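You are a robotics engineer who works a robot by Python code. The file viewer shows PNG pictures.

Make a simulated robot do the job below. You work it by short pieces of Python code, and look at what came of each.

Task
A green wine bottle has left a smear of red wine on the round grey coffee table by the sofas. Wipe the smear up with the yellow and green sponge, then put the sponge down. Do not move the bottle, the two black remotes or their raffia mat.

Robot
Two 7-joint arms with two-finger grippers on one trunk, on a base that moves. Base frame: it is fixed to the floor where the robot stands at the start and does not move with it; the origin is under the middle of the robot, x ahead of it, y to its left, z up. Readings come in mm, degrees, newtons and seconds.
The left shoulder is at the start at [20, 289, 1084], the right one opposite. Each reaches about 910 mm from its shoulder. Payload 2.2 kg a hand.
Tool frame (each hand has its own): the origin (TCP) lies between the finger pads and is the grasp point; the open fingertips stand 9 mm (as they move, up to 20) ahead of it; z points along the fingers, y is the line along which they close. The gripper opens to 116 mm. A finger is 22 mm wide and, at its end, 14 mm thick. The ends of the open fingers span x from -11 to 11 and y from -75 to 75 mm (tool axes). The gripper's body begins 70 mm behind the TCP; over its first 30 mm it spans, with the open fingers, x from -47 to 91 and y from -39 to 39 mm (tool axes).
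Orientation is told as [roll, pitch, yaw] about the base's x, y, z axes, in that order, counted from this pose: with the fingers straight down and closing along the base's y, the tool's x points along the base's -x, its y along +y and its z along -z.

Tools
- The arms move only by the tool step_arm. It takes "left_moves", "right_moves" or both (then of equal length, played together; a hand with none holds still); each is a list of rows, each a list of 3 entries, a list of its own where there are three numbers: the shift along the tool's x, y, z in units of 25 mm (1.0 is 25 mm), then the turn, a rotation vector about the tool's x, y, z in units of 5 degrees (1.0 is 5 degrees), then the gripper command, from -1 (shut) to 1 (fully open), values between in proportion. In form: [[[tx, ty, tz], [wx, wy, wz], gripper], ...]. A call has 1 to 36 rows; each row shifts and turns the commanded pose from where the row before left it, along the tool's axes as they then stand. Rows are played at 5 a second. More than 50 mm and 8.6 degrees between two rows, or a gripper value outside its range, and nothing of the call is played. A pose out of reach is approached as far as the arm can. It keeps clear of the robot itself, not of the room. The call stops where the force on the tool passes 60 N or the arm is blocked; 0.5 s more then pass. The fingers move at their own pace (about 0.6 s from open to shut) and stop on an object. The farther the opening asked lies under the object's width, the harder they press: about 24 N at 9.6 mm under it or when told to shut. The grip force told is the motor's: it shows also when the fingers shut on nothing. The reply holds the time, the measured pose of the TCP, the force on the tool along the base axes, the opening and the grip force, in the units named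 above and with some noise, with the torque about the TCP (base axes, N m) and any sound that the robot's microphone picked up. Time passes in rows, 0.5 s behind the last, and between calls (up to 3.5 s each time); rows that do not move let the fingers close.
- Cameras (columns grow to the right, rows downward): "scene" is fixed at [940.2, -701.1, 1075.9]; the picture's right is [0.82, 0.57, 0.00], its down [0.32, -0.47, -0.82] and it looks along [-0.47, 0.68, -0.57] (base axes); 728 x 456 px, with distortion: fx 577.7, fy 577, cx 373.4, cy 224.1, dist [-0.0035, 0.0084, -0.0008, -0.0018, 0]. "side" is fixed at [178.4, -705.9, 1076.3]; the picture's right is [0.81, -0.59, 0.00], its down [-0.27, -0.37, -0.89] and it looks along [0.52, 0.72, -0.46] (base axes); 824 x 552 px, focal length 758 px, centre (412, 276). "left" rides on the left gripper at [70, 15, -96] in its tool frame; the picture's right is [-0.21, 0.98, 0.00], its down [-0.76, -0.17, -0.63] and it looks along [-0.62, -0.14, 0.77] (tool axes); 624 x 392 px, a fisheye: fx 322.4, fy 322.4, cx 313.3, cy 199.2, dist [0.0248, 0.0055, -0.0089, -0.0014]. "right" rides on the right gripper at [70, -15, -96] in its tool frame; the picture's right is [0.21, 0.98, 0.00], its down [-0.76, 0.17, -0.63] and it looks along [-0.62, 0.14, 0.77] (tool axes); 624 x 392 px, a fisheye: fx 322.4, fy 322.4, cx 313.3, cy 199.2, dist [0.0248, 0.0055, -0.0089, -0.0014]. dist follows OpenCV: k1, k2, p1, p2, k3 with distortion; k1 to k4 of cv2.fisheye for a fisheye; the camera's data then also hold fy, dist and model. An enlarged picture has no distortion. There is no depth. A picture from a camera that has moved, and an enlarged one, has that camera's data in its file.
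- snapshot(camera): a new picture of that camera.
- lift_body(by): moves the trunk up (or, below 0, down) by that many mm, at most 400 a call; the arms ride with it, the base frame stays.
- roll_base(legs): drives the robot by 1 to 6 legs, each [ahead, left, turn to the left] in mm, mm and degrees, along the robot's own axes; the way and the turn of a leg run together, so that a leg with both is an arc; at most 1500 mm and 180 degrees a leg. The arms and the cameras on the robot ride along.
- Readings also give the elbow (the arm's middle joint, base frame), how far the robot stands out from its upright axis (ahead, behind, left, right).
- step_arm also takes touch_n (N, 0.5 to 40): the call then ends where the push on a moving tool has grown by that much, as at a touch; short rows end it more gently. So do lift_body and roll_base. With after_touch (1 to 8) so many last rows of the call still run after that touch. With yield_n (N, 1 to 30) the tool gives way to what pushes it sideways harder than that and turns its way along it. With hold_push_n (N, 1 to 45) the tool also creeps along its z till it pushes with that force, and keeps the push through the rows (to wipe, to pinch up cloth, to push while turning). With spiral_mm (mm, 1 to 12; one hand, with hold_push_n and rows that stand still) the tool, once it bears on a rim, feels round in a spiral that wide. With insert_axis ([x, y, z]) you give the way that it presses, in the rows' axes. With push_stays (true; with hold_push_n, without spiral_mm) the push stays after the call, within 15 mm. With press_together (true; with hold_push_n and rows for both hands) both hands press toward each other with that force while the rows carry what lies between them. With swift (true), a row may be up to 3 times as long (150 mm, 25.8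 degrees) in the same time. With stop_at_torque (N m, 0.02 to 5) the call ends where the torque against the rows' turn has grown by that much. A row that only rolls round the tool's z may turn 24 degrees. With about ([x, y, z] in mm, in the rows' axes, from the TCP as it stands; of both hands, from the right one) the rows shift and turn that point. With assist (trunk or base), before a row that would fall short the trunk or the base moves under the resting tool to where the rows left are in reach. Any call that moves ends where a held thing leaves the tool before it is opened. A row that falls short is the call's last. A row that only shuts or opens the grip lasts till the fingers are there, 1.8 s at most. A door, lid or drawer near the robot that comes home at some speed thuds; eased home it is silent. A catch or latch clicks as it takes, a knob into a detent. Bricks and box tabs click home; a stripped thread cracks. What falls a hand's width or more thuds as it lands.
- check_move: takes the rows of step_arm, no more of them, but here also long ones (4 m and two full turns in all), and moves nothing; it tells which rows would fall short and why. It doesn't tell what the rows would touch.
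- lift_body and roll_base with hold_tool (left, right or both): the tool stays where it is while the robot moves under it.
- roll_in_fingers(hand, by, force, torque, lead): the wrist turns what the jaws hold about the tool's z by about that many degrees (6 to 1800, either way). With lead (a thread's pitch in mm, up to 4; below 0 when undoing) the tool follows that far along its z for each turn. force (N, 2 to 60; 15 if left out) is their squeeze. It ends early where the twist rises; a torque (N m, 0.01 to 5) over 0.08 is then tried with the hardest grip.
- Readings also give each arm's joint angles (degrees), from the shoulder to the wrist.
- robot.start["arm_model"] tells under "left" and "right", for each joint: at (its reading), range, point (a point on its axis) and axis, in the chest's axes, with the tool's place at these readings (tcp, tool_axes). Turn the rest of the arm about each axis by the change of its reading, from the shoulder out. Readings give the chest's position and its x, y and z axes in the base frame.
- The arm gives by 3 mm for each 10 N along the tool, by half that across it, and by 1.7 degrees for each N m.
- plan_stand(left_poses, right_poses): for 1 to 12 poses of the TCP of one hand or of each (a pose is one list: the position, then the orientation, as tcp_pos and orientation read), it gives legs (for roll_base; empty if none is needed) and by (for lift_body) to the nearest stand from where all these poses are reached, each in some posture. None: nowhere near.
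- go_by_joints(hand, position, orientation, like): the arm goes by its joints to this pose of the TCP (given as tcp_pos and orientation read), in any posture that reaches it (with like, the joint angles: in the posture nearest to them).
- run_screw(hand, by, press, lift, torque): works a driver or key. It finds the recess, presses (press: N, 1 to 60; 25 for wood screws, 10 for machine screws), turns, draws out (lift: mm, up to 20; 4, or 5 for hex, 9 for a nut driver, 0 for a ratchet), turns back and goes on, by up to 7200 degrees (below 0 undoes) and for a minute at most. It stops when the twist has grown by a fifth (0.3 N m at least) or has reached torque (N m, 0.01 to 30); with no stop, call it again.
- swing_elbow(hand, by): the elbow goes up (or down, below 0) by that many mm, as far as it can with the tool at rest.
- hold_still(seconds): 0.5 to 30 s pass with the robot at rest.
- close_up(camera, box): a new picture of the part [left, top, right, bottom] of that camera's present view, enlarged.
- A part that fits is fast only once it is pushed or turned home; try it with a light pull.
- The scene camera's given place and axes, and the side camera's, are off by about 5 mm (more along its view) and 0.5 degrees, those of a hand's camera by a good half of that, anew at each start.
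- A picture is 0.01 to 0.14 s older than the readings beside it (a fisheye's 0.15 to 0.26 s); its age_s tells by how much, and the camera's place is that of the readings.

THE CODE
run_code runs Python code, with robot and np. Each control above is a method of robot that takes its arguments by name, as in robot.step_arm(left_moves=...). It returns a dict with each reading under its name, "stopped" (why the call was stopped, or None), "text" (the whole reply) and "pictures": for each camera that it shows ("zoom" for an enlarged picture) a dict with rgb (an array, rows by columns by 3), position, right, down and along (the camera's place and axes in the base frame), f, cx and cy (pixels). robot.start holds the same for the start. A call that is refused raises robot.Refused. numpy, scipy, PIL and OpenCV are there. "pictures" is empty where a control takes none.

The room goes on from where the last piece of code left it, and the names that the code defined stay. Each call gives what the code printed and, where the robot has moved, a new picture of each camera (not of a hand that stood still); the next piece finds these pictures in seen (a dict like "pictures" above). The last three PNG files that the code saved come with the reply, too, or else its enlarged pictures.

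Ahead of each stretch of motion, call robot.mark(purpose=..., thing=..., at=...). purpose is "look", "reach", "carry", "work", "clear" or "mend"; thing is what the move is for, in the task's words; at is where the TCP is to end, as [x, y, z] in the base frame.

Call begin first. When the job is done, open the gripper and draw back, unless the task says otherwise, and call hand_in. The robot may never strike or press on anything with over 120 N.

Request:
begin()

```text
The code runs in /workdir/runs/start0.
time: 0.0
left_tcp_pos: [498.0, 88.8, 773.9]
left_orientation: [0.1, 0.0, -0.1]
left_force: [-1.2, -0.2, -0.6]
left_wrist_torque: [0.03, 0.03, 0.01]
left_gripper_width: 114.4
left_gripper_force: 0.0
left_joint angles: [121.9, -7.0, 24.8, 94.0, -32.8, -33.5, 47.5]
left_elbow: [342.4, 232.0, 1252.8]
right_tcp_pos: [347.6, -322.9, 748.0]
right_orientation: [0.1, 0.0, 0.0]
right_force: [-0.2, 0.2, 0.2]
right_wrist_torque: [-0.03, 0.01, 0.02]
right_gripper_width: 114.3
right_gripper_force: 0.1
right_joint angles: [130.5, 4.5, -3.7, 131.0, 1.7, 0.9, -7.5]
right_elbow: [315.1, -320.2, 1296.5]
trunk travel left (down, up): [-227.0, 263.0]
robot x, y, heading: [1.6, 0.8, -0.1]
stands out: [557.0, 275.0, 351.0, 398.0]
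chest position: [4.3, -1.1, 1082.6]
chest axes: [[1.0, 0.0, -0.0043], [0.0, 1.0, 0.0012], [0.0043, -0.0012, 1.0]]
at 0 s; pictures: scene, right, left, side
```

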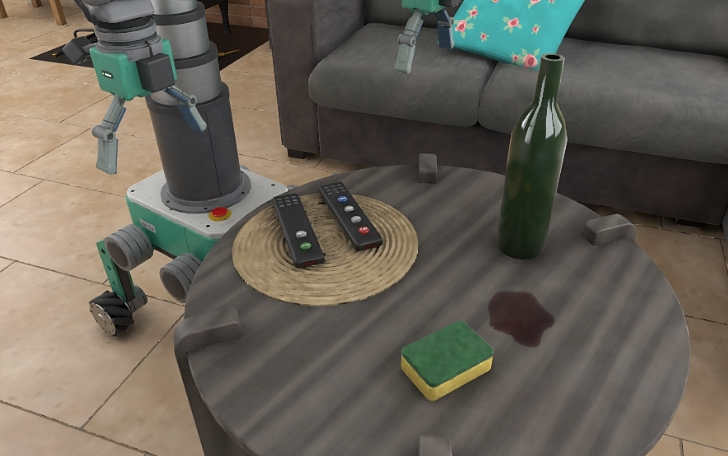

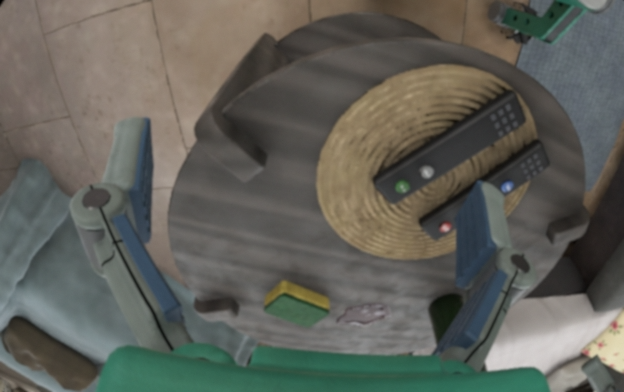

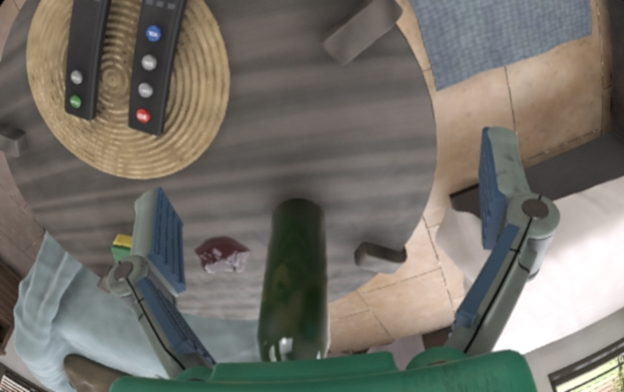

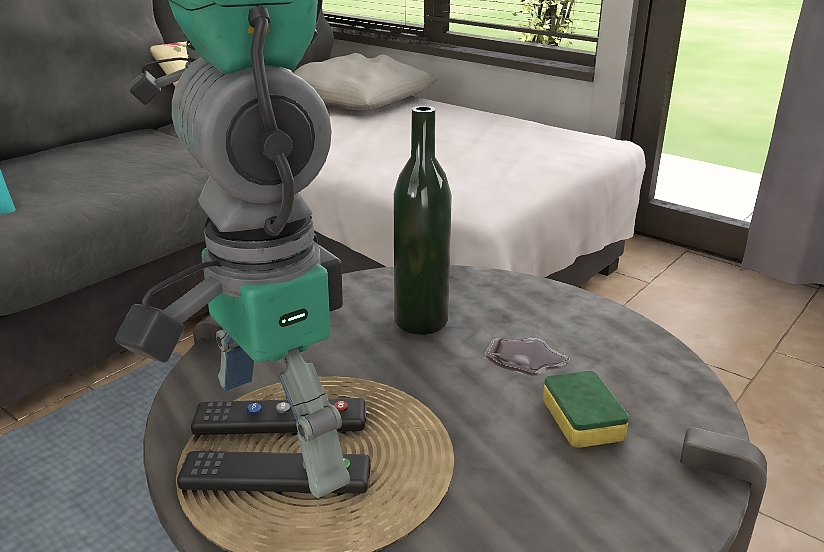

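```python
import cv2, json
from PIL import Image
S=robot.start
print(S.keys())
for k,p in S['pictures'].items():
    print(k,{a:(b if a!='rgb' else b.shape) for a,b in p.items()})
print(S['arm_model'])
z1=robot.close_up(camera='scene',box=[385,270,585,410])
z2=robot.close_up(camera='side',box=[470,320,650,460])
for z in(z1,z2):
    print({a:(b if a!='rgb' else b.shape) for a,b in z['pictures']['zoom'].items()})
Image.fromarray(z1['pictures']['zoom']['rgb']).save('z1.png')
Image.fromarray(z2['pictures']['zoom']['rgb']).save('z2.png')
```

```text
dict_keys(['stopped', 'text', 'time', 'left_tcp_pos', 'left_orientation', 'left_force', 'left_wrist_torque', 'left_gripper_width', 'left_gripper_force', 'left_joint angles', 'left_elbow', 'right_tcp_pos', 'right_orientation', 'right_force', 'right_wrist_torque', 'right_gripper_width', 'right_gripper_force', 'right_joint angles', 'right_elbow', 'trunk travel left (down, up)', 'robot x, y, heading', 'stands out', 'chest position', 'chest axes', 'pictures', 'arm_model'])
scene {'position': array([ 940.2, -701.1, 1075.9]), 'right': array([0.8239, 0.5668, 0.    ]), 'down': array([ 0.3217, -0.4677, -0.8233]), 'along': array([-0.4666,  0.6783, -0.5676]), 'f': 577.7, 'cx': 373.4, 'cy': 224.1, 'fy': 577.0, 'dist': array([-0.0035,  0.0084, -0.0008, -0.0018,  0.    ]), 'model': 'radial', 'age_s': 0.045, 'rgb': (456, 728, 3)}
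right {'position': array([ 278.9, -337.6,  845.4]), 'right': array([-0.214 ,  0.9769,  0.0029]), 'down': array([0.7581, 0.1642, 0.6312]), 'along': array([ 0.6161,  0.1372, -0.7756]), 'f': 322.4, 'cx': 313.3, 'cy': 199.2, 'fy': 322.4, 'dist': array([ 0.0248,  0.0055, -0.0089, -0.0014]), 'model': 'fisheye', 'age_s': 0.201, 'rgb': (392, 624, 3)}
left {'position': array([429. , 103.9, 869. ]), 'right': array([2.149e-01, 9.766e-01, 5.000e-04]), 'down': array([ 0.7575, -0.1669,  0.6311]), 'along': array([ 0.6165, -0.1353, -0.7757]), 'f': 322.4, 'cx': 313.3, 'cy': 199.2, 'fy': 322.4, 'dist': array([ 0.0248,  0.0055, -0.0089, -0.0014]), 'model': 'fisheye', 'age_s': 0.193, 'rgb': (392, 624, 3)}
side {'position': array([ 178.4, -705.9, 1076.3]), 'right': array([ 0.8072, -0.5903,  0.    ]), 'down': array([-0.2726, -0.3727, -0.887 ]), 'along': array([ 0.5236,  0.716 , -0.4618]), 'f': 758.3, 'cx': 412.0, 'cy': 276.0, 'age_s': 0.027, 'rgb': (552, 824, 3)}
{'left': {'at': [121.91, -7.01, 24.84, 93.98, -32.84, -33.5, 47.54], 'range': [[-66.0, 170.0], [-23.0, 147.0], [-147.0, 147.0], [2.0, 144.0], [-164.0, 164.0], [-115.0, 115.0], [-172.0, 172.0]], 'point': [[15.3, 216.9, 0.8], [15.3, 289.9, 0.8], [107.1, 276.6, 58.4], [335.0, 232.6, 168.2], [403.0, 184.0, 93.7], [489.9, 90.7, -95.9], [490.4, 90.6, -150.9]], 'axis': [[0.0, -1.0, 0.0012], [-0.5322, 0.001, 0.8466], [-0.8403, 0.1214, -0.5284], [0.3173, 0.9004, -0.2978], [-0.3802, 0.4084, 0.8298], [-0.7378, -0.675, -0.0058], [-0.0091, 0.0014, 1.0]], 'slides': [False, False, False, False, False, False, False], 'tcp': [491.8, 90.4, -303.5], 'tool_axes': [[-1.0, 0.0, -0.0091], [0.0, 1.0, -0.0014], [0.0091, -0.0014, -1.0]]}, 'right': {'at': [130.46, 4.45, -3.75, 131.02, 1.67, 0.9, -7.5], 'range': [[-66.0, 170.0], [-23.0, 147.0], [-147.0, 147.0],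 [2.0, 144.0], [-164.0, 164.0], [-115.0, 115.0], [-172.0, 172.0]], 'point': [[15.3, -214.3, 1.4], [15.3, -287.3, 1.5], [97.9, -295.7, 72.5], [310.7, -317.3, 214.4], [340.9, -320.4, 106.6], [339.1, -320.3, -121.8], [339.5, -320.4, -176.8]], 'axis': [[0.0, -1.0, 0.0012], [0.6521, -0.0009, -0.7581], [0.7558, -0.0768, 0.6503], [0.1013, 0.9949, -0.0003], [-0.008, 0.0006, -1.0], [-0.1303, -0.9915, 0.0005], [0.0075, -0.0015, -1.0]], 'slides': [False, False, False, False, False, False, False], 'tcp': [340.7, -320.6, -329.5], 'tool_axes': [[-1.0, -0.0002, -0.0075], [-0.0002, 1.0, -0.0015], [0.0075, -0.0015, -1.0]]}}
{'position': array([ 940.2, -701.1, 1075.9]), 'right': array([0.8239, 0.5668, 0.    ]), 'down': array([ 0.3217, -0.4677, -0.8233]), 'along': array([-0.4666,  0.6783, -0.5676]), 'f': 1861.9, 'cx': 3.0, 'cy': -148.3, 'age_s': 0.045, 'rgb': (453, 728, 3)}
{'position': array([ 178.4, -705.9, 1076.3]), 'right': array([ 0.8072, -0.5903,  0.    ]), 'down': array([-0.2726, -0.3727, -0.887 ]), 'along': array([ 0.5236,  0.716 , -0.4618]), 'f': 2989.9, 'cx': -171.5, 'cy': -173.5, 'age_s': 0.027, 'rgb': (552, 824, 3)}
at 0 s; pictures: z1.png, z2.png
```

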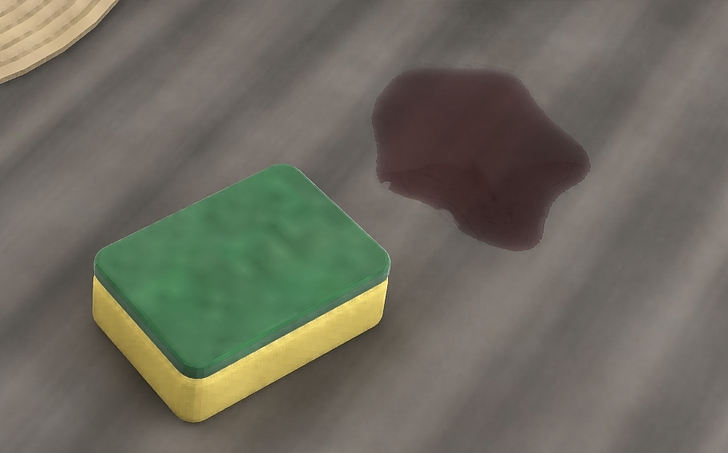

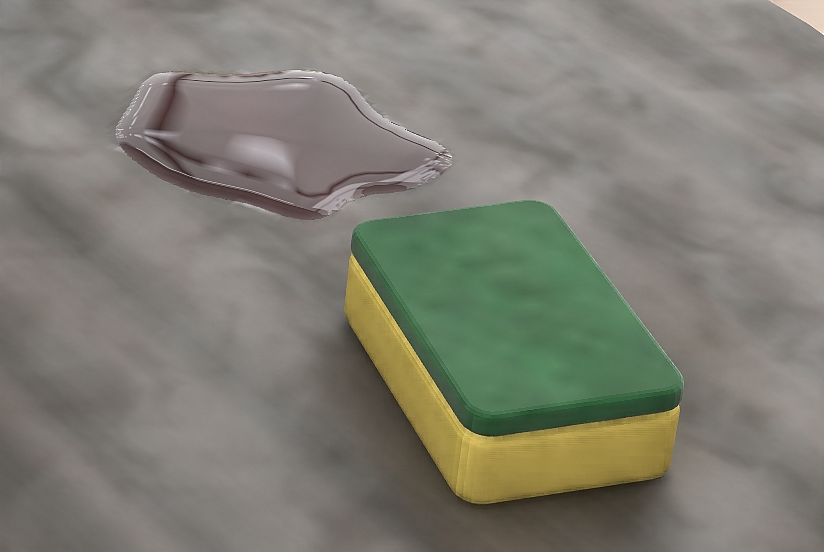

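```python
from scipy.spatial.transform import Rotation as Rot
def ray(p,u,v):
    K=np.array([[p['f'],0,p['cx']],[0,p.get('fy',p['f']),p['cy']],[0,0,1.]])
    pt=np.array([[[u,v]]],float)
    if p.get('model')=='fisheye': x,y=cv2.fisheye.undistortPoints(pt,K,np.array(p['dist'],float))[0,0]
    elif 'dist' in p: x,y=cv2.undistortPoints(pt,K,np.array(p['dist'],float))[0,0]
    else: x,y=(u-p['cx'])/p['f'],(v-p['cy'])/p['f']
    d=x*p['right']+y*p['down']+p['along']
    return np.array(p['position'],float),d/np.linalg.norm(d)
def tri(*rs):
    A=np.zeros((3,3));b=np.zeros(3)
    for o,d in rs:
        M=np.eye(3)-np.outer(d,d);A+=M;b+=M@o
    X=np.linalg.solve(A,b)
    return X,[round(float(np.linalg.norm(np.cross(X-o,d))),1) for o,d in rs]
def onz(p,u,v,z):
    o,d=ray(p,u,v);return o+d*(z-o[2])/d[2]
def proj(p,X):
    X=np.atleast_2d(X)-p['position']
    c=np.stack([X@p['right'],X@p['down'],X@p['along']],1)
    K=np.array([[p['f'],0,p['cx']],[0,p.get('fy',p['f']),p['cy']],[0,0,1.]])
    if p.get('model')=='fisheye': return cv2.fisheye.projectPoints(c[None],np.zeros(3),np.zeros(3),K,np.array(p['dist'],float))[0][0]
    return cv2.projectPoints(c,np.zeros(3),np.zeros(3),K,np.array(p.get('dist',np.zeros(5)),float))[0][:,0]
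np.set_printoptions(precision=1,suppress=True)
a=z1['pictures']['zoom'];b=z2['pictures']['zoom']
C=[]
for u,v in [((89,258),(476,422)),((284,158),(347,224)),((396,259),(545,197)),((195,374),(690,388))]:
    X,e=tri(ray(a,*u),ray(b,*v));print(X,e);C.append(X)
C=np.array(C)
print([np.linalg.norm(C[i]-C[(i+1)%4]) for i in range(4)],C.mean(0))
print('bottom',tri(ray(a,89,317),ray(b,463,508)),tri(ray(a,192,428),ray(b,673,473)))
print('puddle',tri(ray(a,530,250),ray(b,452,160)),tri(ray(a,382,187),ray(b,318,219)))
sc=S['pictures']['scene'];sd=S['pictures']['side']
print('bottle top',tri(ray(sc,553,57),ray(sd,424,109)))
```

```text
[ 695.7 -291.6  564.8] [2.0, 2.0]
[ 731.4 -207.   566.9] [2.3, 2.3]
[ 789.4 -231.4  566.9] [2.8, 2.8]
[ 754.  -315.7  564.4] [2.0, 2.0]
[np.float64(91.83045999544694), np.float64(62.93384564531465), np.float64(91.53454182977036), np.float64(63.106847486200635)] [ 742.6 -261.4  565.8]
bottom (array([ 696.4, -290.7,  533.6]), [1.4, 1.4]) (array([ 754. , -314.6,  534.4]), [2.2, 2.2])
puddle (array([ 820.9, -168. ,  534.2]), [3.5, 3.5]) (array([ 759.2, -169.8,  536.3]), [2.4, 2.4])
bottle top (array([721.4,  13. , 836.1]), [2.5, 2.5])
at 0 s; pictures: none, as the robot has not moved
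```

```python
ZT=535
def topmap(p,z,x0=620,x1=960,y0=-380,y1=100,s=2):
    xs=np.arange(x1,x0,-1/s);ys=np.arange(y1,y0,-1/s)
    Y,X=np.meshgrid(ys,xs)
    P=np.stack([X.ravel(),Y.ravel(),np.full(X.size,z)],1)
    uv=proj(p,P).reshape(X.shape+(2,)).astype(np.float32)
    im=cv2.remap(p['rgb'],uv[...,0],uv[...,1],cv2.INTER_LINEAR).copy()
    for x in range(int(np.ceil(x0/50))*50,x1,50):
        r=int((x1-x)*s);cv2.line(im,(0,r),(im.shape[1],r),(255,255,0),1);cv2.putText(im,str(x),(2,r-2),0,.45,(255,255,255),1)
    for y in range(int(np.ceil(y0/50))*50,y1,50):
        c=int((y1-y)*s);cv2.line(im,(c,0),(c,im.shape[0]),(255,255,0),1);cv2.putText(im,str(y),(c+2,12),0,.45,(255,255,255),1)
    return im
Image.fromarray(topmap(sc,ZT,300,1050,-550,250,1.2)).save('m1.png')
Image.fromarray(topmap(a,ZT)).save('m2.png')
Image.fromarray(topmap(b,ZT)).save('m3.png')
print(onz(sc,521,258,ZT),onz(sd,421,333,ZT))
```

```text
[732.3  -2.4 535. ] [703.5  -8.4 535. ]
at 0 s; pictures: m1.png, m2.png, m3.png
```

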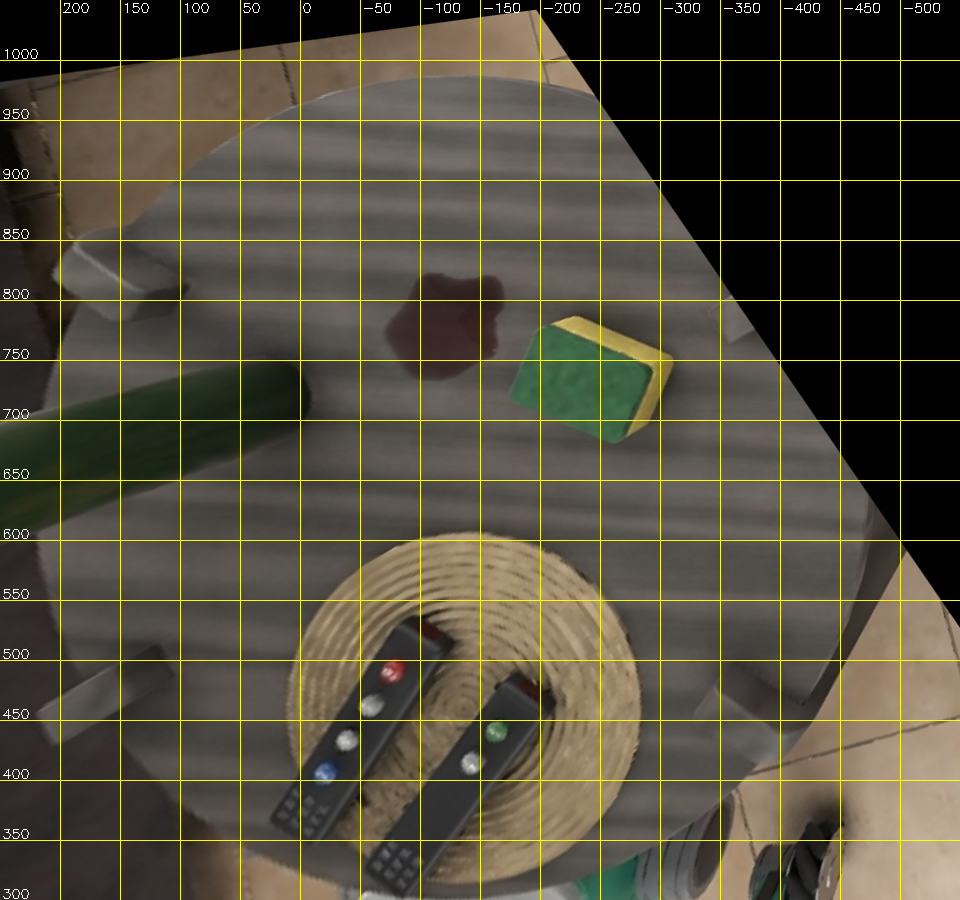

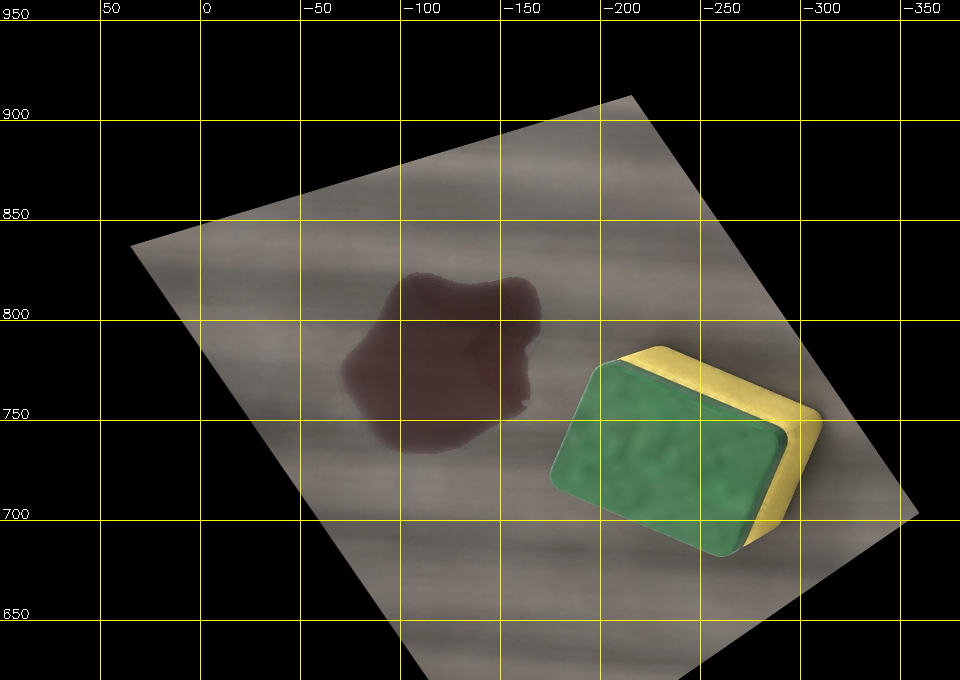

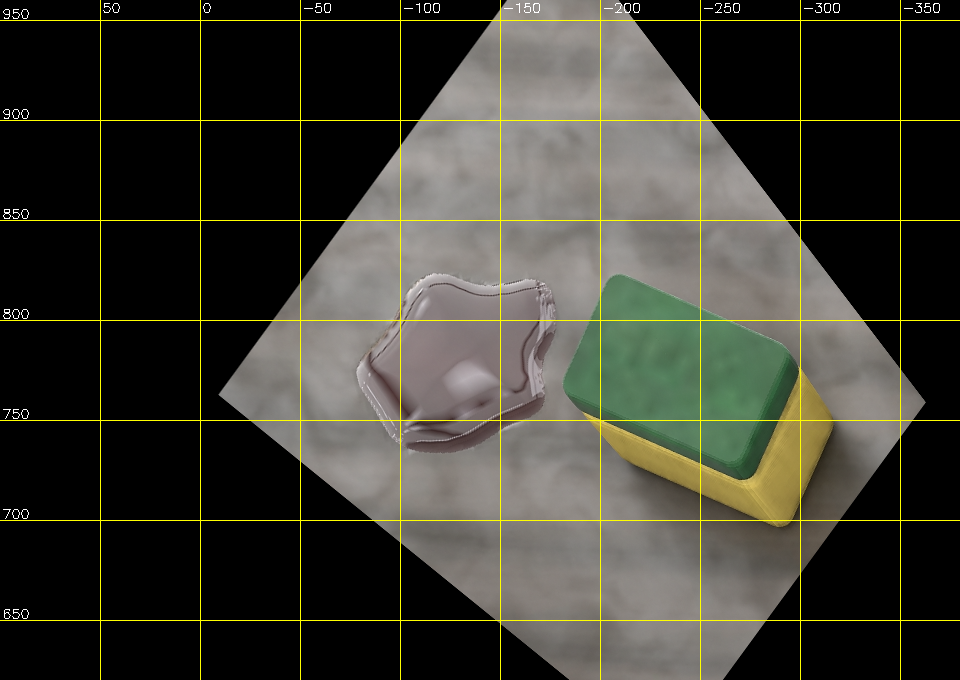

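```python
poses=[[742.6,-261.4,555,0,0,67.3],[742.6,-261.4,640,0,0,67.3],[815,-105,555,0,0,80],[750,-110,555,0,0,80],[815,-200,555,0,0,80]]
print(robot.plan_stand(right_poses=poses))
poses2=[[p[0],p[1],p[2],0,0,-22.7] for p in poses]
print(robot.plan_stand(right_poses=poses2))
for pit in (-20,-30,-40):
    print(pit,robot.plan_stand(right_poses=[[p[0],p[1],p[2],0,pit,-22.7] for p in poses]))
rc=S['pictures']['right'];lc=S['pictures']['left']
print('wheel R',onz(sc,112,312,50),'wheel L',onz(rc,512,22,50))
z3=robot.close_up(camera='scene',box=[60,140,360,456])
z4=robot.close_up(camera='right',box=[170,0,624,260])
Image.fromarray(z3['pictures']['zoom']['rgb']).save('z1.png')
Image.fromarray(z4['pictures']['zoom']['rgb']).save('z2.png')
```

```text
{'stopped': None, 'text': 'legs: [[75.0, 0.0, 0.0], [0.0, 0.0, 60.0]]\nby: -100.0', 'legs': [[75.0, 0.0, 0.0], [0.0, 0.0, 60.0]], 'by': -100.0, 'pictures': {}}
{'stopped': None, 'text': 'legs: [[75.0, 0.0, 0.0], [0.0, 0.0, 60.0]]\nby: -100.0', 'legs': [[75.0, 0.0, 0.0], [0.0, 0.0, 60.0]], 'by': -100.0, 'pictures': {}}
-20 {'stopped': None, 'text': 'legs: [[75.0, 150.0, 0.0], [0.0, 0.0, 30.0]]\nby: -100.0', 'legs': [[75.0, 150.0, 0.0], [0.0, 0.0, 30.0]], 'by': -100.0, 'pictures': {}}
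-30 {'stopped': None, 'text': 'legs: [[75.0, 150.0, 0.0], [0.0, 0.0, 30.0]]\nby: -100.0', 'legs': [[75.0, 150.0, 0.0], [0.0, 0.0, 30.0]], 'by': -100.0, 'pictures': {}}
-40 {'stopped': None, 'text': 'legs: [[0.0, 75.0, 0.0], [0.0, 0.0, 30.0]]\nby: -200.0', 'legs': [[0.0, 75.0, 0.0], [0.0, 0.0, 30.0]], 'by': -200.0, 'pictures': {}}
wheel R [-228.7 -181.4   50. ] wheel L [222.9 180.   50. ]
at 0 s; pictures: scene, side, z1.png, z2.png
```

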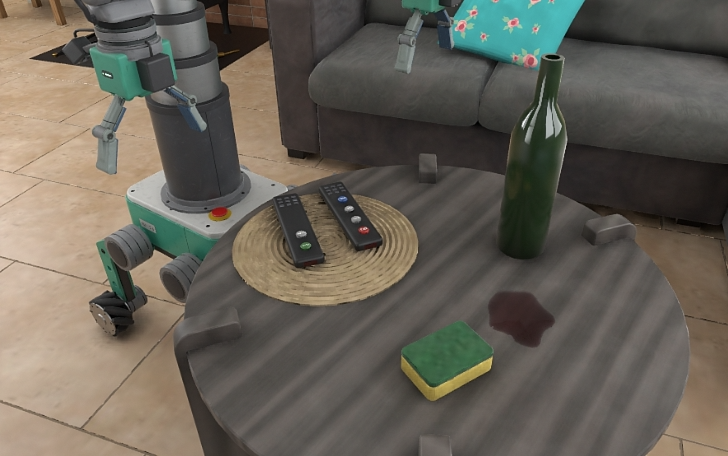

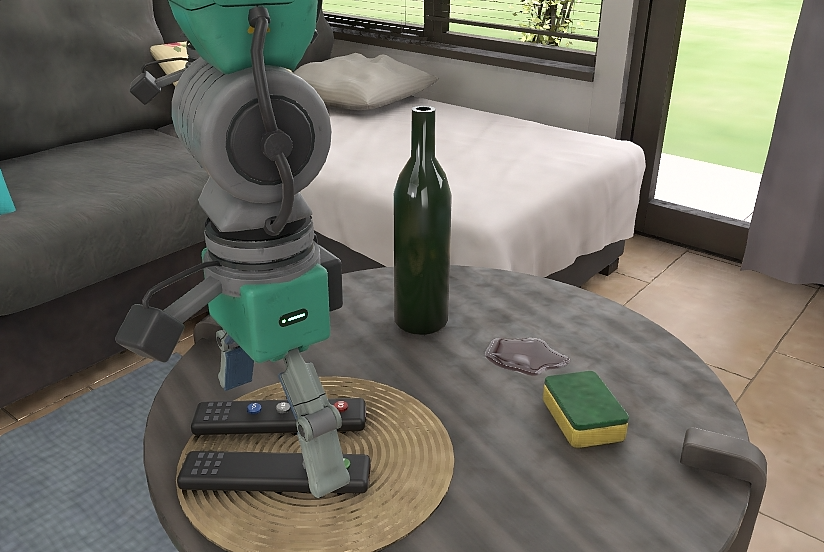

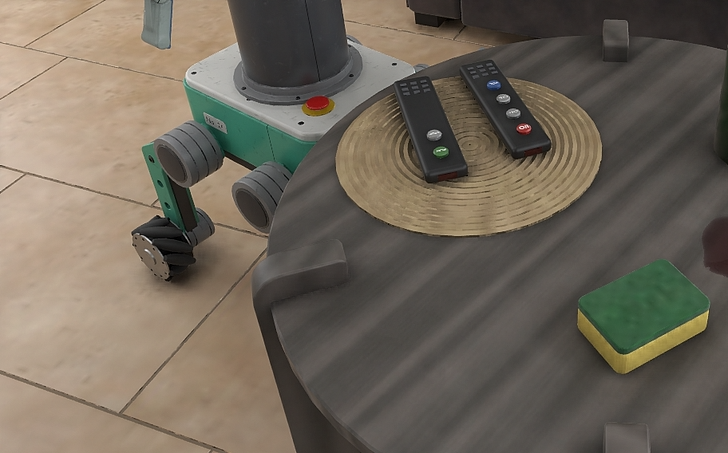

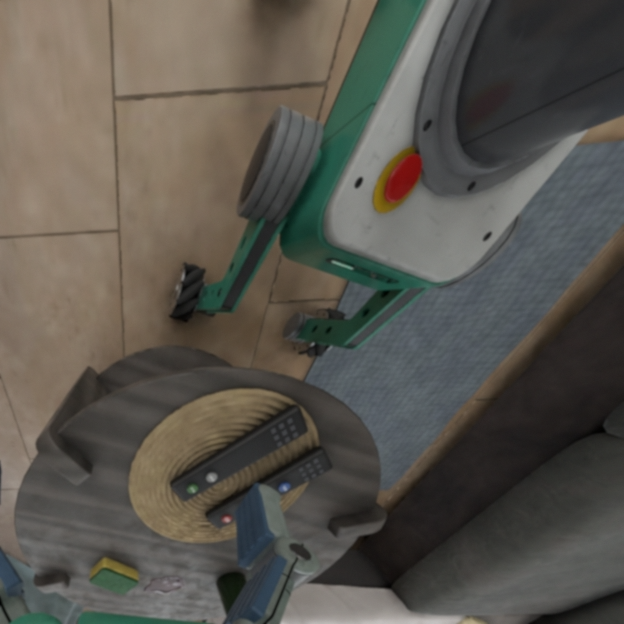

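```python
w=z4['pictures']['zoom'];print({k:v for k,v in w.items() if k!='rgb'})
def circ(P):
    P=np.array(P)[:,:2];A=np.c_[2*P,np.ones(len(P))];s=np.linalg.lstsq(A,(P**2).sum(1),rcond=None)[0]
    return s[:2],np.sqrt(s[2]+s[0]**2+s[1]**2)
print('top',circ([onz(sc,*u,ZT) for u in [(186,300),(215,243),(290,190),(380,166),(490,172),(660,265),(689,345),(670,420),(215,410)]]))
for z in (0,50,100,150,200,250,300):
    print(z,circ([onz(w,*u,z) for u in [(102,372),(120,359),(145,350),(170,346),(195,349),(215,356),(230,366)]]), onz(w,170,346,z))
print('wheels',onz(w,187,292,50),onz(w,312,335,50))
print('sofa L',[onz(w,*u,0) for u in [(624,270),(500,390),(390,505)]],[onz(sc,*u,0) for u in [(288,157),(305,159)]])
z5=robot.close_up(camera='right',box=[0,0,400,392])
z6=robot.close_up(camera='left',box=[200,0,624,300])
Image.fromarray(z5['pictures']['zoom']['rgb']).save('z1.png')
Image.fromarray(z6['pictures']['zoom']['rgb']).save('z2.png')
Image.fromarray(topmap(w,40,-200,700,-600,600,0.8)).save('m1.png')
```

```text
{'position': array([ 278.9, -337.6,  845.4]), 'right': array([-0.2,  1. ,  0. ]), 'down': array([0.8, 0.2, 0.6]), 'along': array([ 0.6,  0.1, -0.8]), 'f': 232.1, 'cx': 126.2, 'cy': 497.5, 'age_s': 0.201}
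top (array([ 644.5, -123.8]), np.float64(344.896726565716))
0 (array([703. , -98.8]), np.float64(376.1245548691456)) [ 336.5 -184.9    0. ]
50 (array([ 677.9, -112.9]), np.float64(353.87919439663455)) [ 333.1 -194.    50. ]
100 (array([ 652.8, -127. ]), np.float64(331.63383392412754)) [ 329.7 -203.   100. ]
150 (array([ 627.8, -141.2]), np.float64(309.38847345161525)) [ 326.3 -212.   150. ]
200 (array([ 602.7, -155.3]), np.float64(287.14311297910547)) [ 322.9 -221.   200. ]
250 (array([ 577.6, -169.4]), np.float64(264.89775250659375)) [ 319.5 -230.1  250. ]
300 (array([ 552.5, -183.5]), np.float64(242.652392034082)) [ 316.1 -239.1  300. ]
wheels [ 212.6 -189.9   50. ] [222.6 188.8  50. ]
sofa L [array([-78., 924.,   0.]), array([215.6, 961.9,   0. ]), array([ 725.7, 1071. ,    0. ])] [array([-486.1,  778.3,    0. ]), array([-420.2,  803.6,    0. ])]
at 0 s; pictures: z1.png, z2.png, m1.png
```

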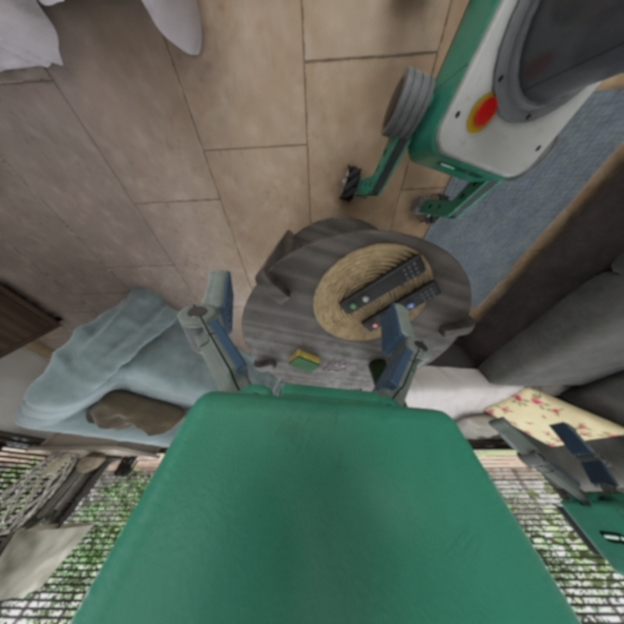

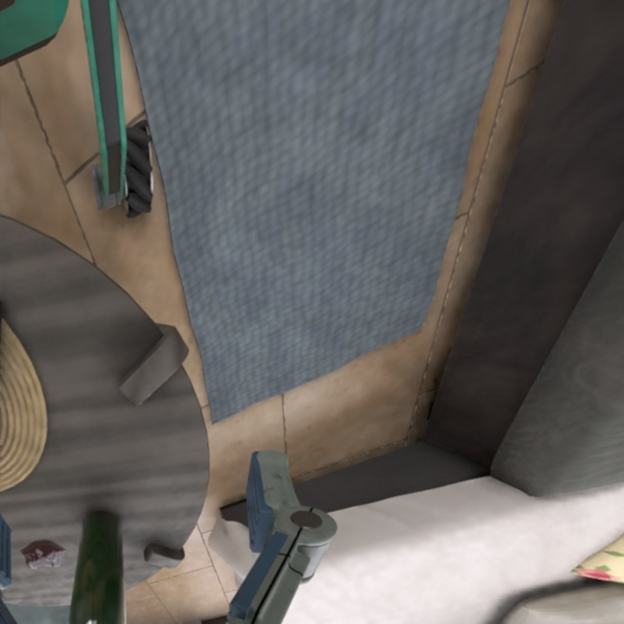

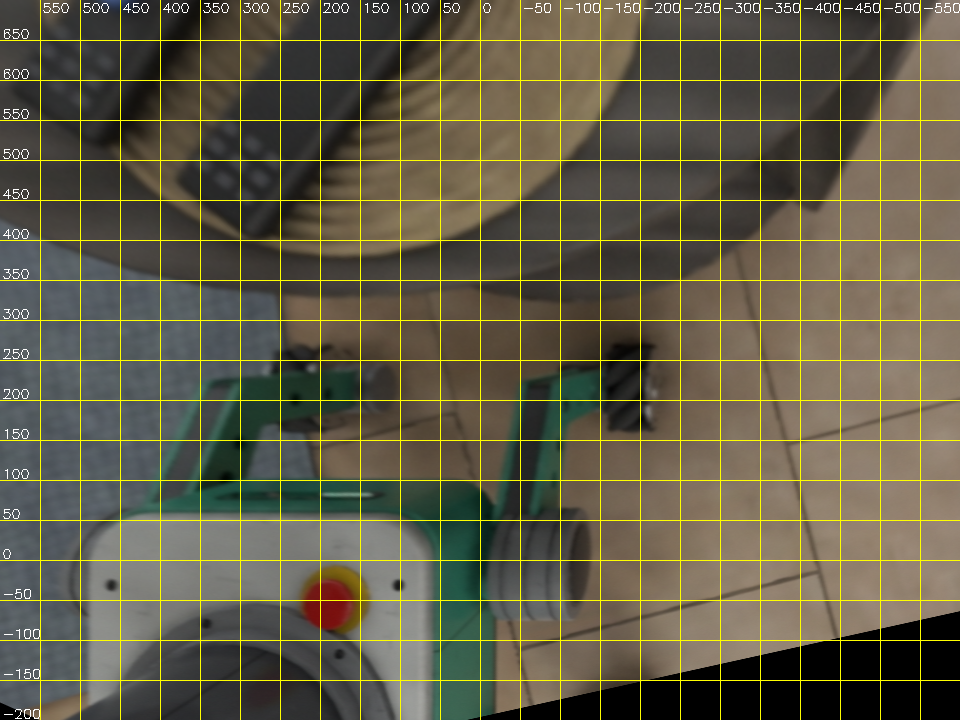

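```python
w6=z6['pictures']['zoom'];w5=z5['pictures']['zoom']
print('rug',[onz(w6,*u,0)[:2] for u in [(118,0),(150,130),(175,260),(212,422),(422,330),(508,0)]])
print('wheelL',[onz(w6,*u,50)[:2] for u in [(128,216),(151,212),(150,125)]])
print('right side things',[onz(w5,*u,0)[:2] for u in [(195,54),(60,65),(140,288),(60,320)]])
def arc(p,leg,n=40):
    out=[];x,y,h=p
    for i in range(n):
        hm=np.radians(h+leg[2]/n/2)
        x+=(leg[0]*np.cos(hm)-leg[1]*np.sin(hm))/n;y+=(leg[0]*np.sin(hm)+leg[1]*np.cos(hm))/n;h+=leg[2]/n
        out.append((x,y,h))
    return np.array(out)
def leg_to(p,q):
    th=np.radians(q[2]-p[2]);k=np.sinc(th/2/np.pi);hm=np.radians(p[2])+th/2
    d=np.array(q[:2])-p[:2]
    return [(d[0]*np.cos(hm)+d[1]*np.sin(hm))/k,(-d[0]*np.sin(hm)+d[1]*np.cos(hm))/k,q[2]-p[2]]
def clear(path):
    o=[]
    for x,y,h in path:
        R=Rot.from_euler('z',h,degrees=True).as_matrix()[:2,:2]
        pts=np.array([[sx*275,sy*yy] for sx in(1,-1) for sy in(1,-1) for yy in (160,215)]+[[t,-215] for t in(-100,0,100,200)])@R.T+[x,y]
        o.append(np.linalg.norm(pts-[645,-125],axis=1).min()-328)
    return np.array(o)
for q in [(-60,-100,60),(-60,0,60),(-70,0,60),(-80,-60,60),(-80,-60,70),(-60,30,55),(-50,0,50),(-90,-100,65)]:
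    L=leg_to(np.array([1.6,.8,0]),q);P=arc((1.6,.8,0),L);c=clear(P)
    h=np.radians(q[2]);sh=np.array([q[0]+20*np.cos(h)+289*np.sin(h),q[1]+20*np.sin(h)-289*np.cos(h)])
    print(q,np.array(L),'min',c.min().round(),'end',c[-1].round(),'sh',sh,np.linalg.norm(sh-[820,-105]).round())
```

```text
rug [array([ 19.8, 203.6]), array([156.1, 242.3]), array([353.8, 282.3]), array([793.1, 390.8]), array([651.1, 976. ]), array([163.3, 856.2])]
wheelL [array([267.6, 174.3]), array([272.9, 224.6]), array([166.5, 235. ])]
right side things [array([  31.3, -755.7]), array([  142.1, -1174.2]), array([  992.6, -1337.1]), array([ 1446.7, -2089.7])]
(-60, -100, 60) [-108.6  -59.2   60. ] min 14.0 end 84.0 sh [ 200.3 -227.2] 632.0
(-60, 0, 60) [-56.3  31.5  60. ] min 4.0 end 131.0 sh [ 200.3 -127.2] 620.0
(-70, 0, 60) [-65.4  36.8  60. ] min 8.0 end 139.0 sh [ 190.3 -127.2] 630.0
(-80, -60, 60) [-105.8  -12.4   60. ] min 17.0 end 118.0 sh [ 180.3 -187.2] 645.0
(-80, -60, 70) [-108.3   -3.2   70. ] min 14.0 end 161.0 sh [ 198.4 -140. ] 623.0
(-60, 30, 55) [-42.8  56.5  55. ] min 4.0 end 123.0 sh [ 188.2 -119.4] 632.0
(-50, 0, 50) [-48.6  21.8  50. ] min 4.0 end 77.0 sh [ 184.2 -170.4] 639.0
(-90, -100, 65) [-138.7  -37.8   65. ] min 23.0 end 134.0 sh [ 180.4 -204. ] 647.0
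at 0 s; pictures: none, as the robot has not moved
```

```python
res=[]
for hh in (55,60,65,70,75,80):
    best=None
    for x in range(-140,41,10):
        for y in range(-260,41,10):
            q=(x,y,hh);L=leg_to(np.array([1.6,.8,0]),q)
            h=np.radians(hh);sh=np.array([x+20*np.cos(h)+289*np.sin(h),y+20*np.sin(h)-289*np.cos(h)]);d=np.linalg.norm(sh-[805,-105])
            if best is not None and d>best[0]: continue
            c=clear(arc((1.6,.8,0),L,20))
            if c.min()>=27: best=(d.round(),q,np.array(L),c.min().round(),c[-1].round(),sh)
    print(best)
```

```text
(np.float64(659.0), (-70, -160, 55), array([-143.2, -113.9,   55. ]), np.float64(28.0), np.float64(59.0), array([ 178.2, -309.4]))
(np.float64(644.0), (-70, -170, 60), array([-154.4, -117.4,   60. ]), np.float64(27.0), np.float64(73.0), array([ 190.3, -297.2]))
(np.float64(628.0), (-50, -230, 65), array([-176.9, -176.2,   65. ]), np.float64(28.0), np.float64(60.0), array([ 220.4, -334. ]))
(np.float64(612.0), (-50, -230, 70), array([-186. , -169.8,   70. ]), np.float64(27.0), np.float64(79.0), array([ 228.4, -310. ]))
(np.float64(595.0), (-40, -250, 75), array([-199.6, -186.7,   75. ]), np.float64(27.0), np.float64(87.0), array([ 244.3, -305.5]))
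(np.float64(584.0), (-40, -250, 80), array([-209.7, -179.6,   80. ]), np.float64(27.0), np.float64(111.0), array([ 248.1, -280.5]))
at 0 s; pictures: none, as the robot has not moved
```

```python
z7=robot.close_up(camera='right',box=[0,0,300,120])
z8=robot.close_up(camera='right',box=[0,0,520,60])
Image.fromarray(z7['pictures']['zoom']['rgb']).save('z1.png')
Image.fromarray(z8['pictures']['zoom']['rgb']).save('z2.png')
for z in (z7,z8): print({k:v for k,v in z['pictures']['zoom'].items() if k in('f','cx','cy')})
```

```text
{'f': 296.8, 'cx': 636.3, 'cy': 636.3}
{'f': 207.5, 'cx': 444.9, 'cy': 444.9}
at 0 s; pictures: z1.png, z2.png
```

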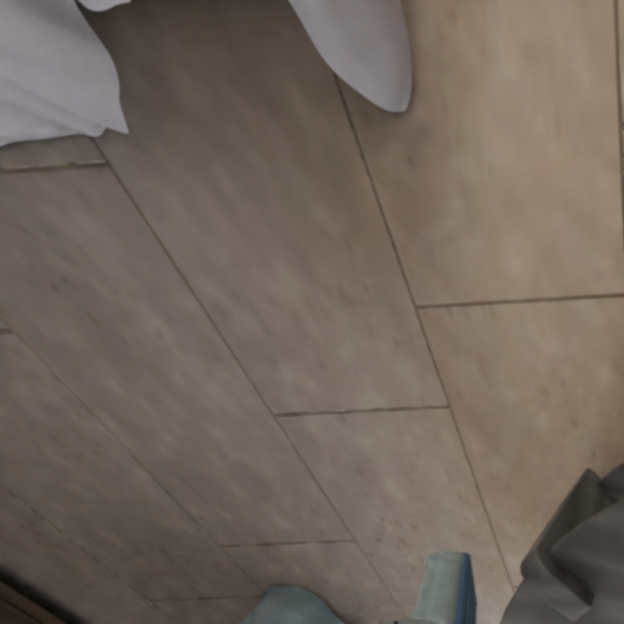

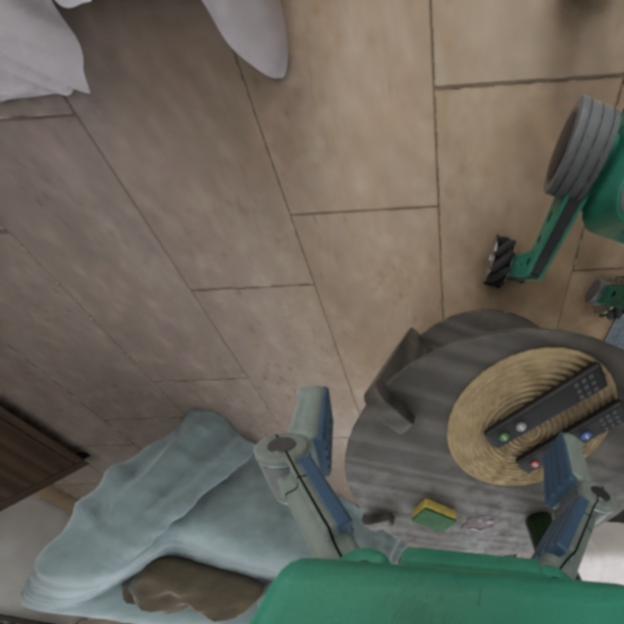

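```python
q=(-90,-140,70);L=leg_to(np.array([1.6,.8,-0.1]),q);print(L,clear(arc((1.6,.8,0),L)).min())
robot.mark(purpose='reach',thing='yellow and green sponge',at=[332,74,628])
r=robot.roll_base(legs=[[float(v) for v in L]]);print(r['text'])
if r['stopped'] is None:
    r=robot.lift_body(by=-120);print(r['text'])
```

```text
[np.float64(-165.89404471985756), np.float64(-67.036501338426), np.float64(70.1)] 26.606991884830336
time: 3.6
left_tcp_pos: [-11.8, 356.6, 773.5]
left_orientation: [0.0, 0.1, 70.8]
left_force: [0.4, -0.5, 0.7]
left_wrist_torque: [0.02, -0.01, -0.04]
left_gripper_width: 114.4
left_gripper_force: 0.0
left_joint angles: [121.9, -7.0, 24.8, 94.0, -32.8, -33.6, 47.5]
left_elbow: [-197.8, 254.5, 1247.6]
right_tcp_pos: [327.7, 79.2, 748.0]
right_orientation: [0.0, 0.2, 70.9]
right_force: [1.4, -0.3, 0.1]
right_wrist_torque: [0.0, 0.04, -0.03]
right_gripper_width: 114.3
right_gripper_force: 0.1
right_joint angles: [130.4, 4.5, -3.7, 130.9, 1.6, 0.8, -7.5]
right_elbow: [314.6, 48.0, 1295.6]
trunk travel left (down, up): [-227.0, 263.0]
robot x, y, heading: [-89.6, -142.7, 71.2]
stands out: [558.0, 287.0, 351.0, 398.0]
chest position: [-88.8, -139.0, 1083.1]
chest axes: [[0.3278, 0.9447, -0.0046], [-0.9447, 0.3279, 0.0012], [0.0027, 0.0039, 1.0]]
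time: 5.6
left_tcp_pos: [-11.2, 356.3, 654.8]
left_orientation: [0.1, 0.0, 70.7]
left_force: [1.1, 0.1, -1.0]
left_wrist_torque: [-0.03, 0.01, 0.02]
left_gripper_width: 114.4
left_gripper_force: 0.1
left_joint angles: [121.9, -7.0, 24.9, 93.9, -32.9, -33.7, 47.6]
left_elbow: [-199.8, 251.9, 1131.0]
right_tcp_pos: [325.8, 79.0, 628.7]
right_orientation: [0.0, 0.2, 70.7]
right_force: [0.1, -1.0, -0.7]
right_wrist_torque: [-0.01, 0.0, 0.02]
right_gripper_width: 114.3
right_gripper_force: 0.0
right_joint angles: [130.4, 4.5, -3.8, 130.9, -1.2, 0.8, -4.7]
right_elbow: [315.4, 50.6, 1177.2]
trunk travel left (down, up): [-107.0, 383.0]
robot x, y, heading: [-89.6, -142.6, 71.1]
stands out: [557.0, 287.0, 351.0, 398.0]
chest position: [-89.3, -139.6, 962.7]
chest axes: [[0.3284, 0.9445, -0.0043], [-0.9445, 0.3284, 0.0013], [0.0026, 0.0036, 1.0]]
at 6 s; pictures: scene, right, left, side
```

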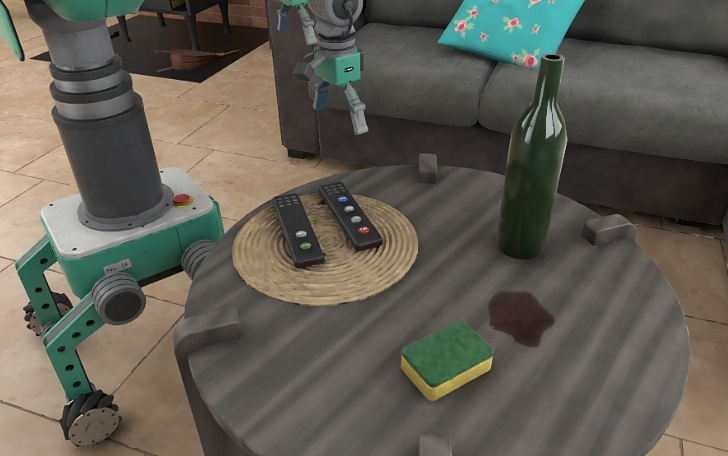

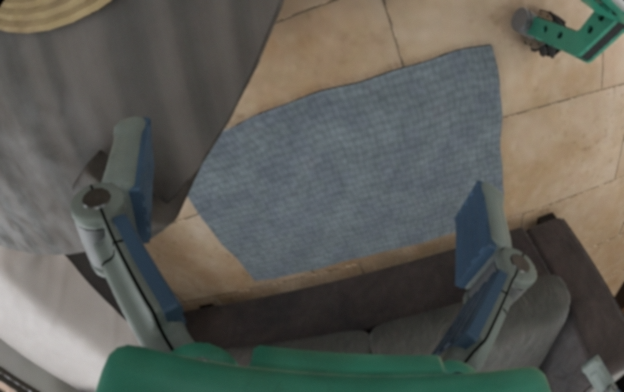

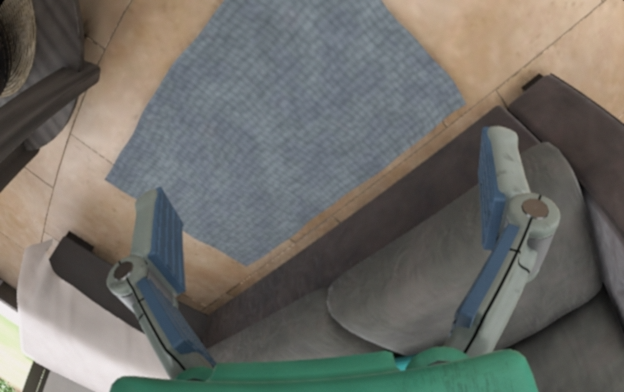

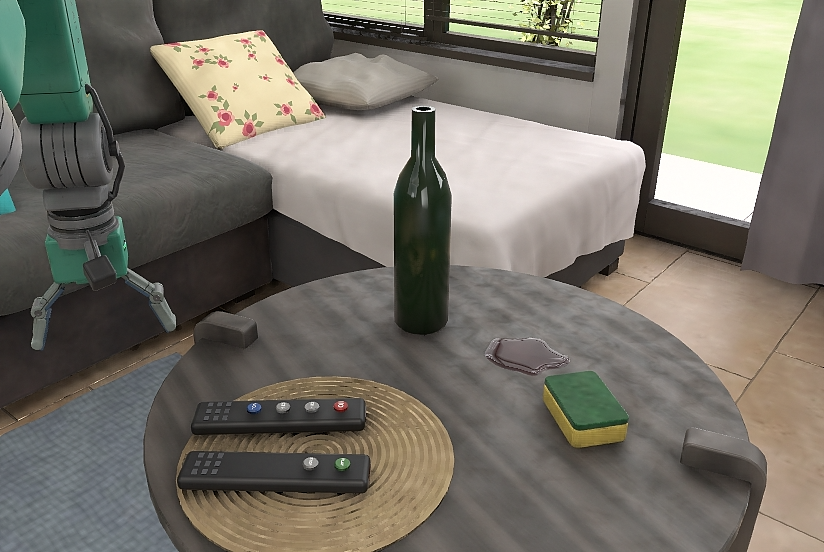

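```python
R0=np.diag([-1.,1,-1])
def Rof(o): return Rot.from_euler('xyz',o,degrees=True).as_matrix()@R0
def rows_from(p,R,pts):
    rows=[]
    p=np.array(p,float)
    for q,Rq,g in pts:
        q=np.array(q,float)
        rows.append([(R.T@(q-p)/25).tolist(),(Rot.from_matrix(R.T@Rq).as_rotvec(degrees=True)/5).tolist(),float(g)])
        p,R=q,Rq
    return rows
def seg(p,R,q,Rq,n,g0,g1=None,ease=True):
    g1=g0 if g1 is None else g1
    rv=Rot.from_matrix(R.T@Rq).as_rotvec();o=[]
    for i in range(1,n+1):
        t=i/n;s=(1-np.cos(np.pi*t))/2 if ease else t
        o.append((np.array(p)+(np.array(q)-p)*s,R@Rot.from_rotvec(rv*s).as_matrix(),g0+(g1-g0)*s))
    return o
def cur(r): return np.array(r['right_tcp_pos'],float),Rof(r['right_orientation'])
def gw(w): return 2*w/114.4-1
p,R=cur(r);RG=Rof([0,0,67.3])
pre=np.array([742.6,-261.4,615])
path=seg(p,R,pre,RG,18,1,gw(96))
print(robot.check_move(right_moves=rows_from(p,R,path))['text'])
ext=path+[(np.array(q),RG,0) for q in [(742.6,-261.4,555),(815,-230,555),(820,-105,555),(760,-100,555),(750,-220,555)]]
print(robot.check_move(right_moves=rows_from(p,R,ext))['text'])
print(min(np.linalg.norm(q[0][:2]-[720,15]) for q in path))
```

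```text
every row is in reach
every row is in reach
200.3665823757762
at 6 s; pictures: scene, side
```

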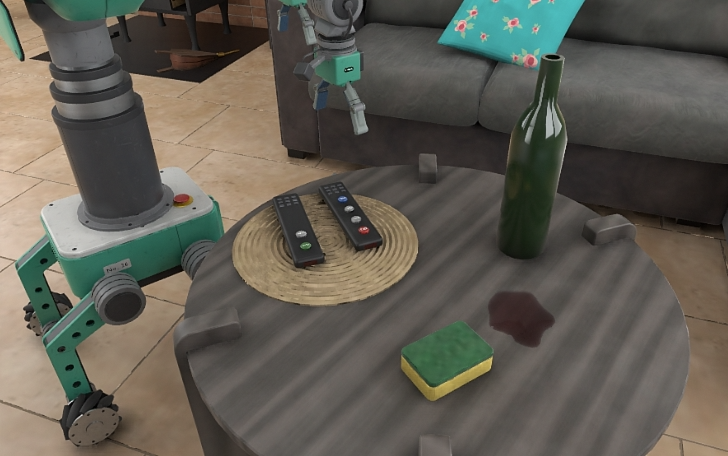

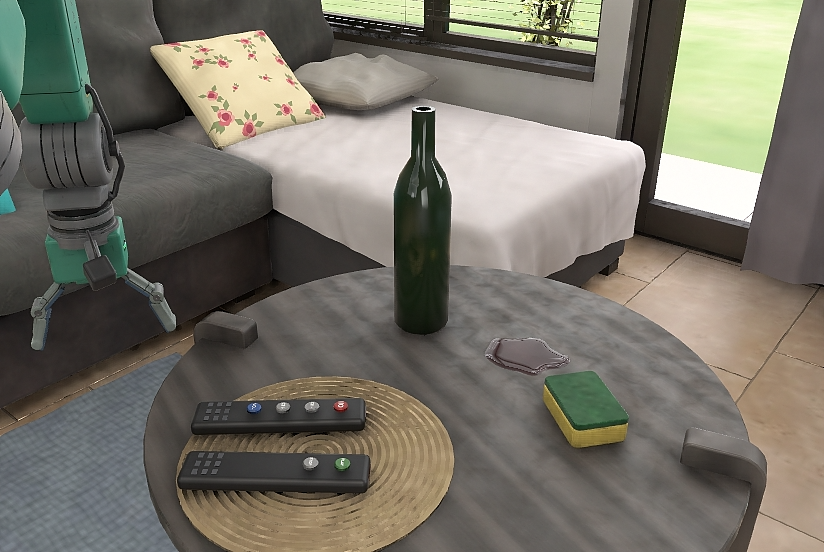

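```python
robot.mark(purpose='reach',thing='yellow and green sponge',at=pre.tolist())
r=robot.step_arm(right_moves=rows_from(p,R,path))
def show(r):
    print('stopped',r['stopped']);print('\n'.join(l for l in r['text'].split('\n') if not l.startswith('left')))
show(r)
za=robot.close_up(camera='scene',box=[350,200,590,410])['pictures']['zoom']
zb=robot.close_up(camera='side',box=[470,260,720,460])['pictures']['zoom']
zc=robot.close_up(camera='right',box=[160,60,460,330])['pictures']['zoom']
for i,z in enumerate((za,zb,zc)): Image.fromarray(z['rgb']).save(f'z{i}.png')
```

```text
stopped None
time: 10.4
right_tcp_pos: [742.1, -259.8, 617.0]
right_orientation: [0.3, -0.1, 67.3]
right_force: [-0.4, -0.3, 0.8]
right_wrist_torque: [0.02, 0.01, 0.0]
right_gripper_width: 97.5
right_gripper_force: 0.0
right_joint angles: [156.4, 62.1, -59.5, 82.0, -6.5, -33.6, -67.3]
right_elbow: [525.3, -260.6, 1091.1]
right joints allow a turn about the tool's z of: [280.0, -110.0]
trunk travel left (down, up): [-107.0, 383.0]
robot x, y, heading: [-89.6, -142.7, 71.1]
stands out: [557.0, 286.0, 348.0, 892.0]
chest position: [-87.0, -141.4, 962.3]
chest axes: [[0.3284, 0.9445, -0.0031], [-0.9445, 0.3284, 0.0041], [0.0049, 0.0016, 1.0]]
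at 10 s; pictures: scene, right, side, z0.png, z1.png, z2.png
```

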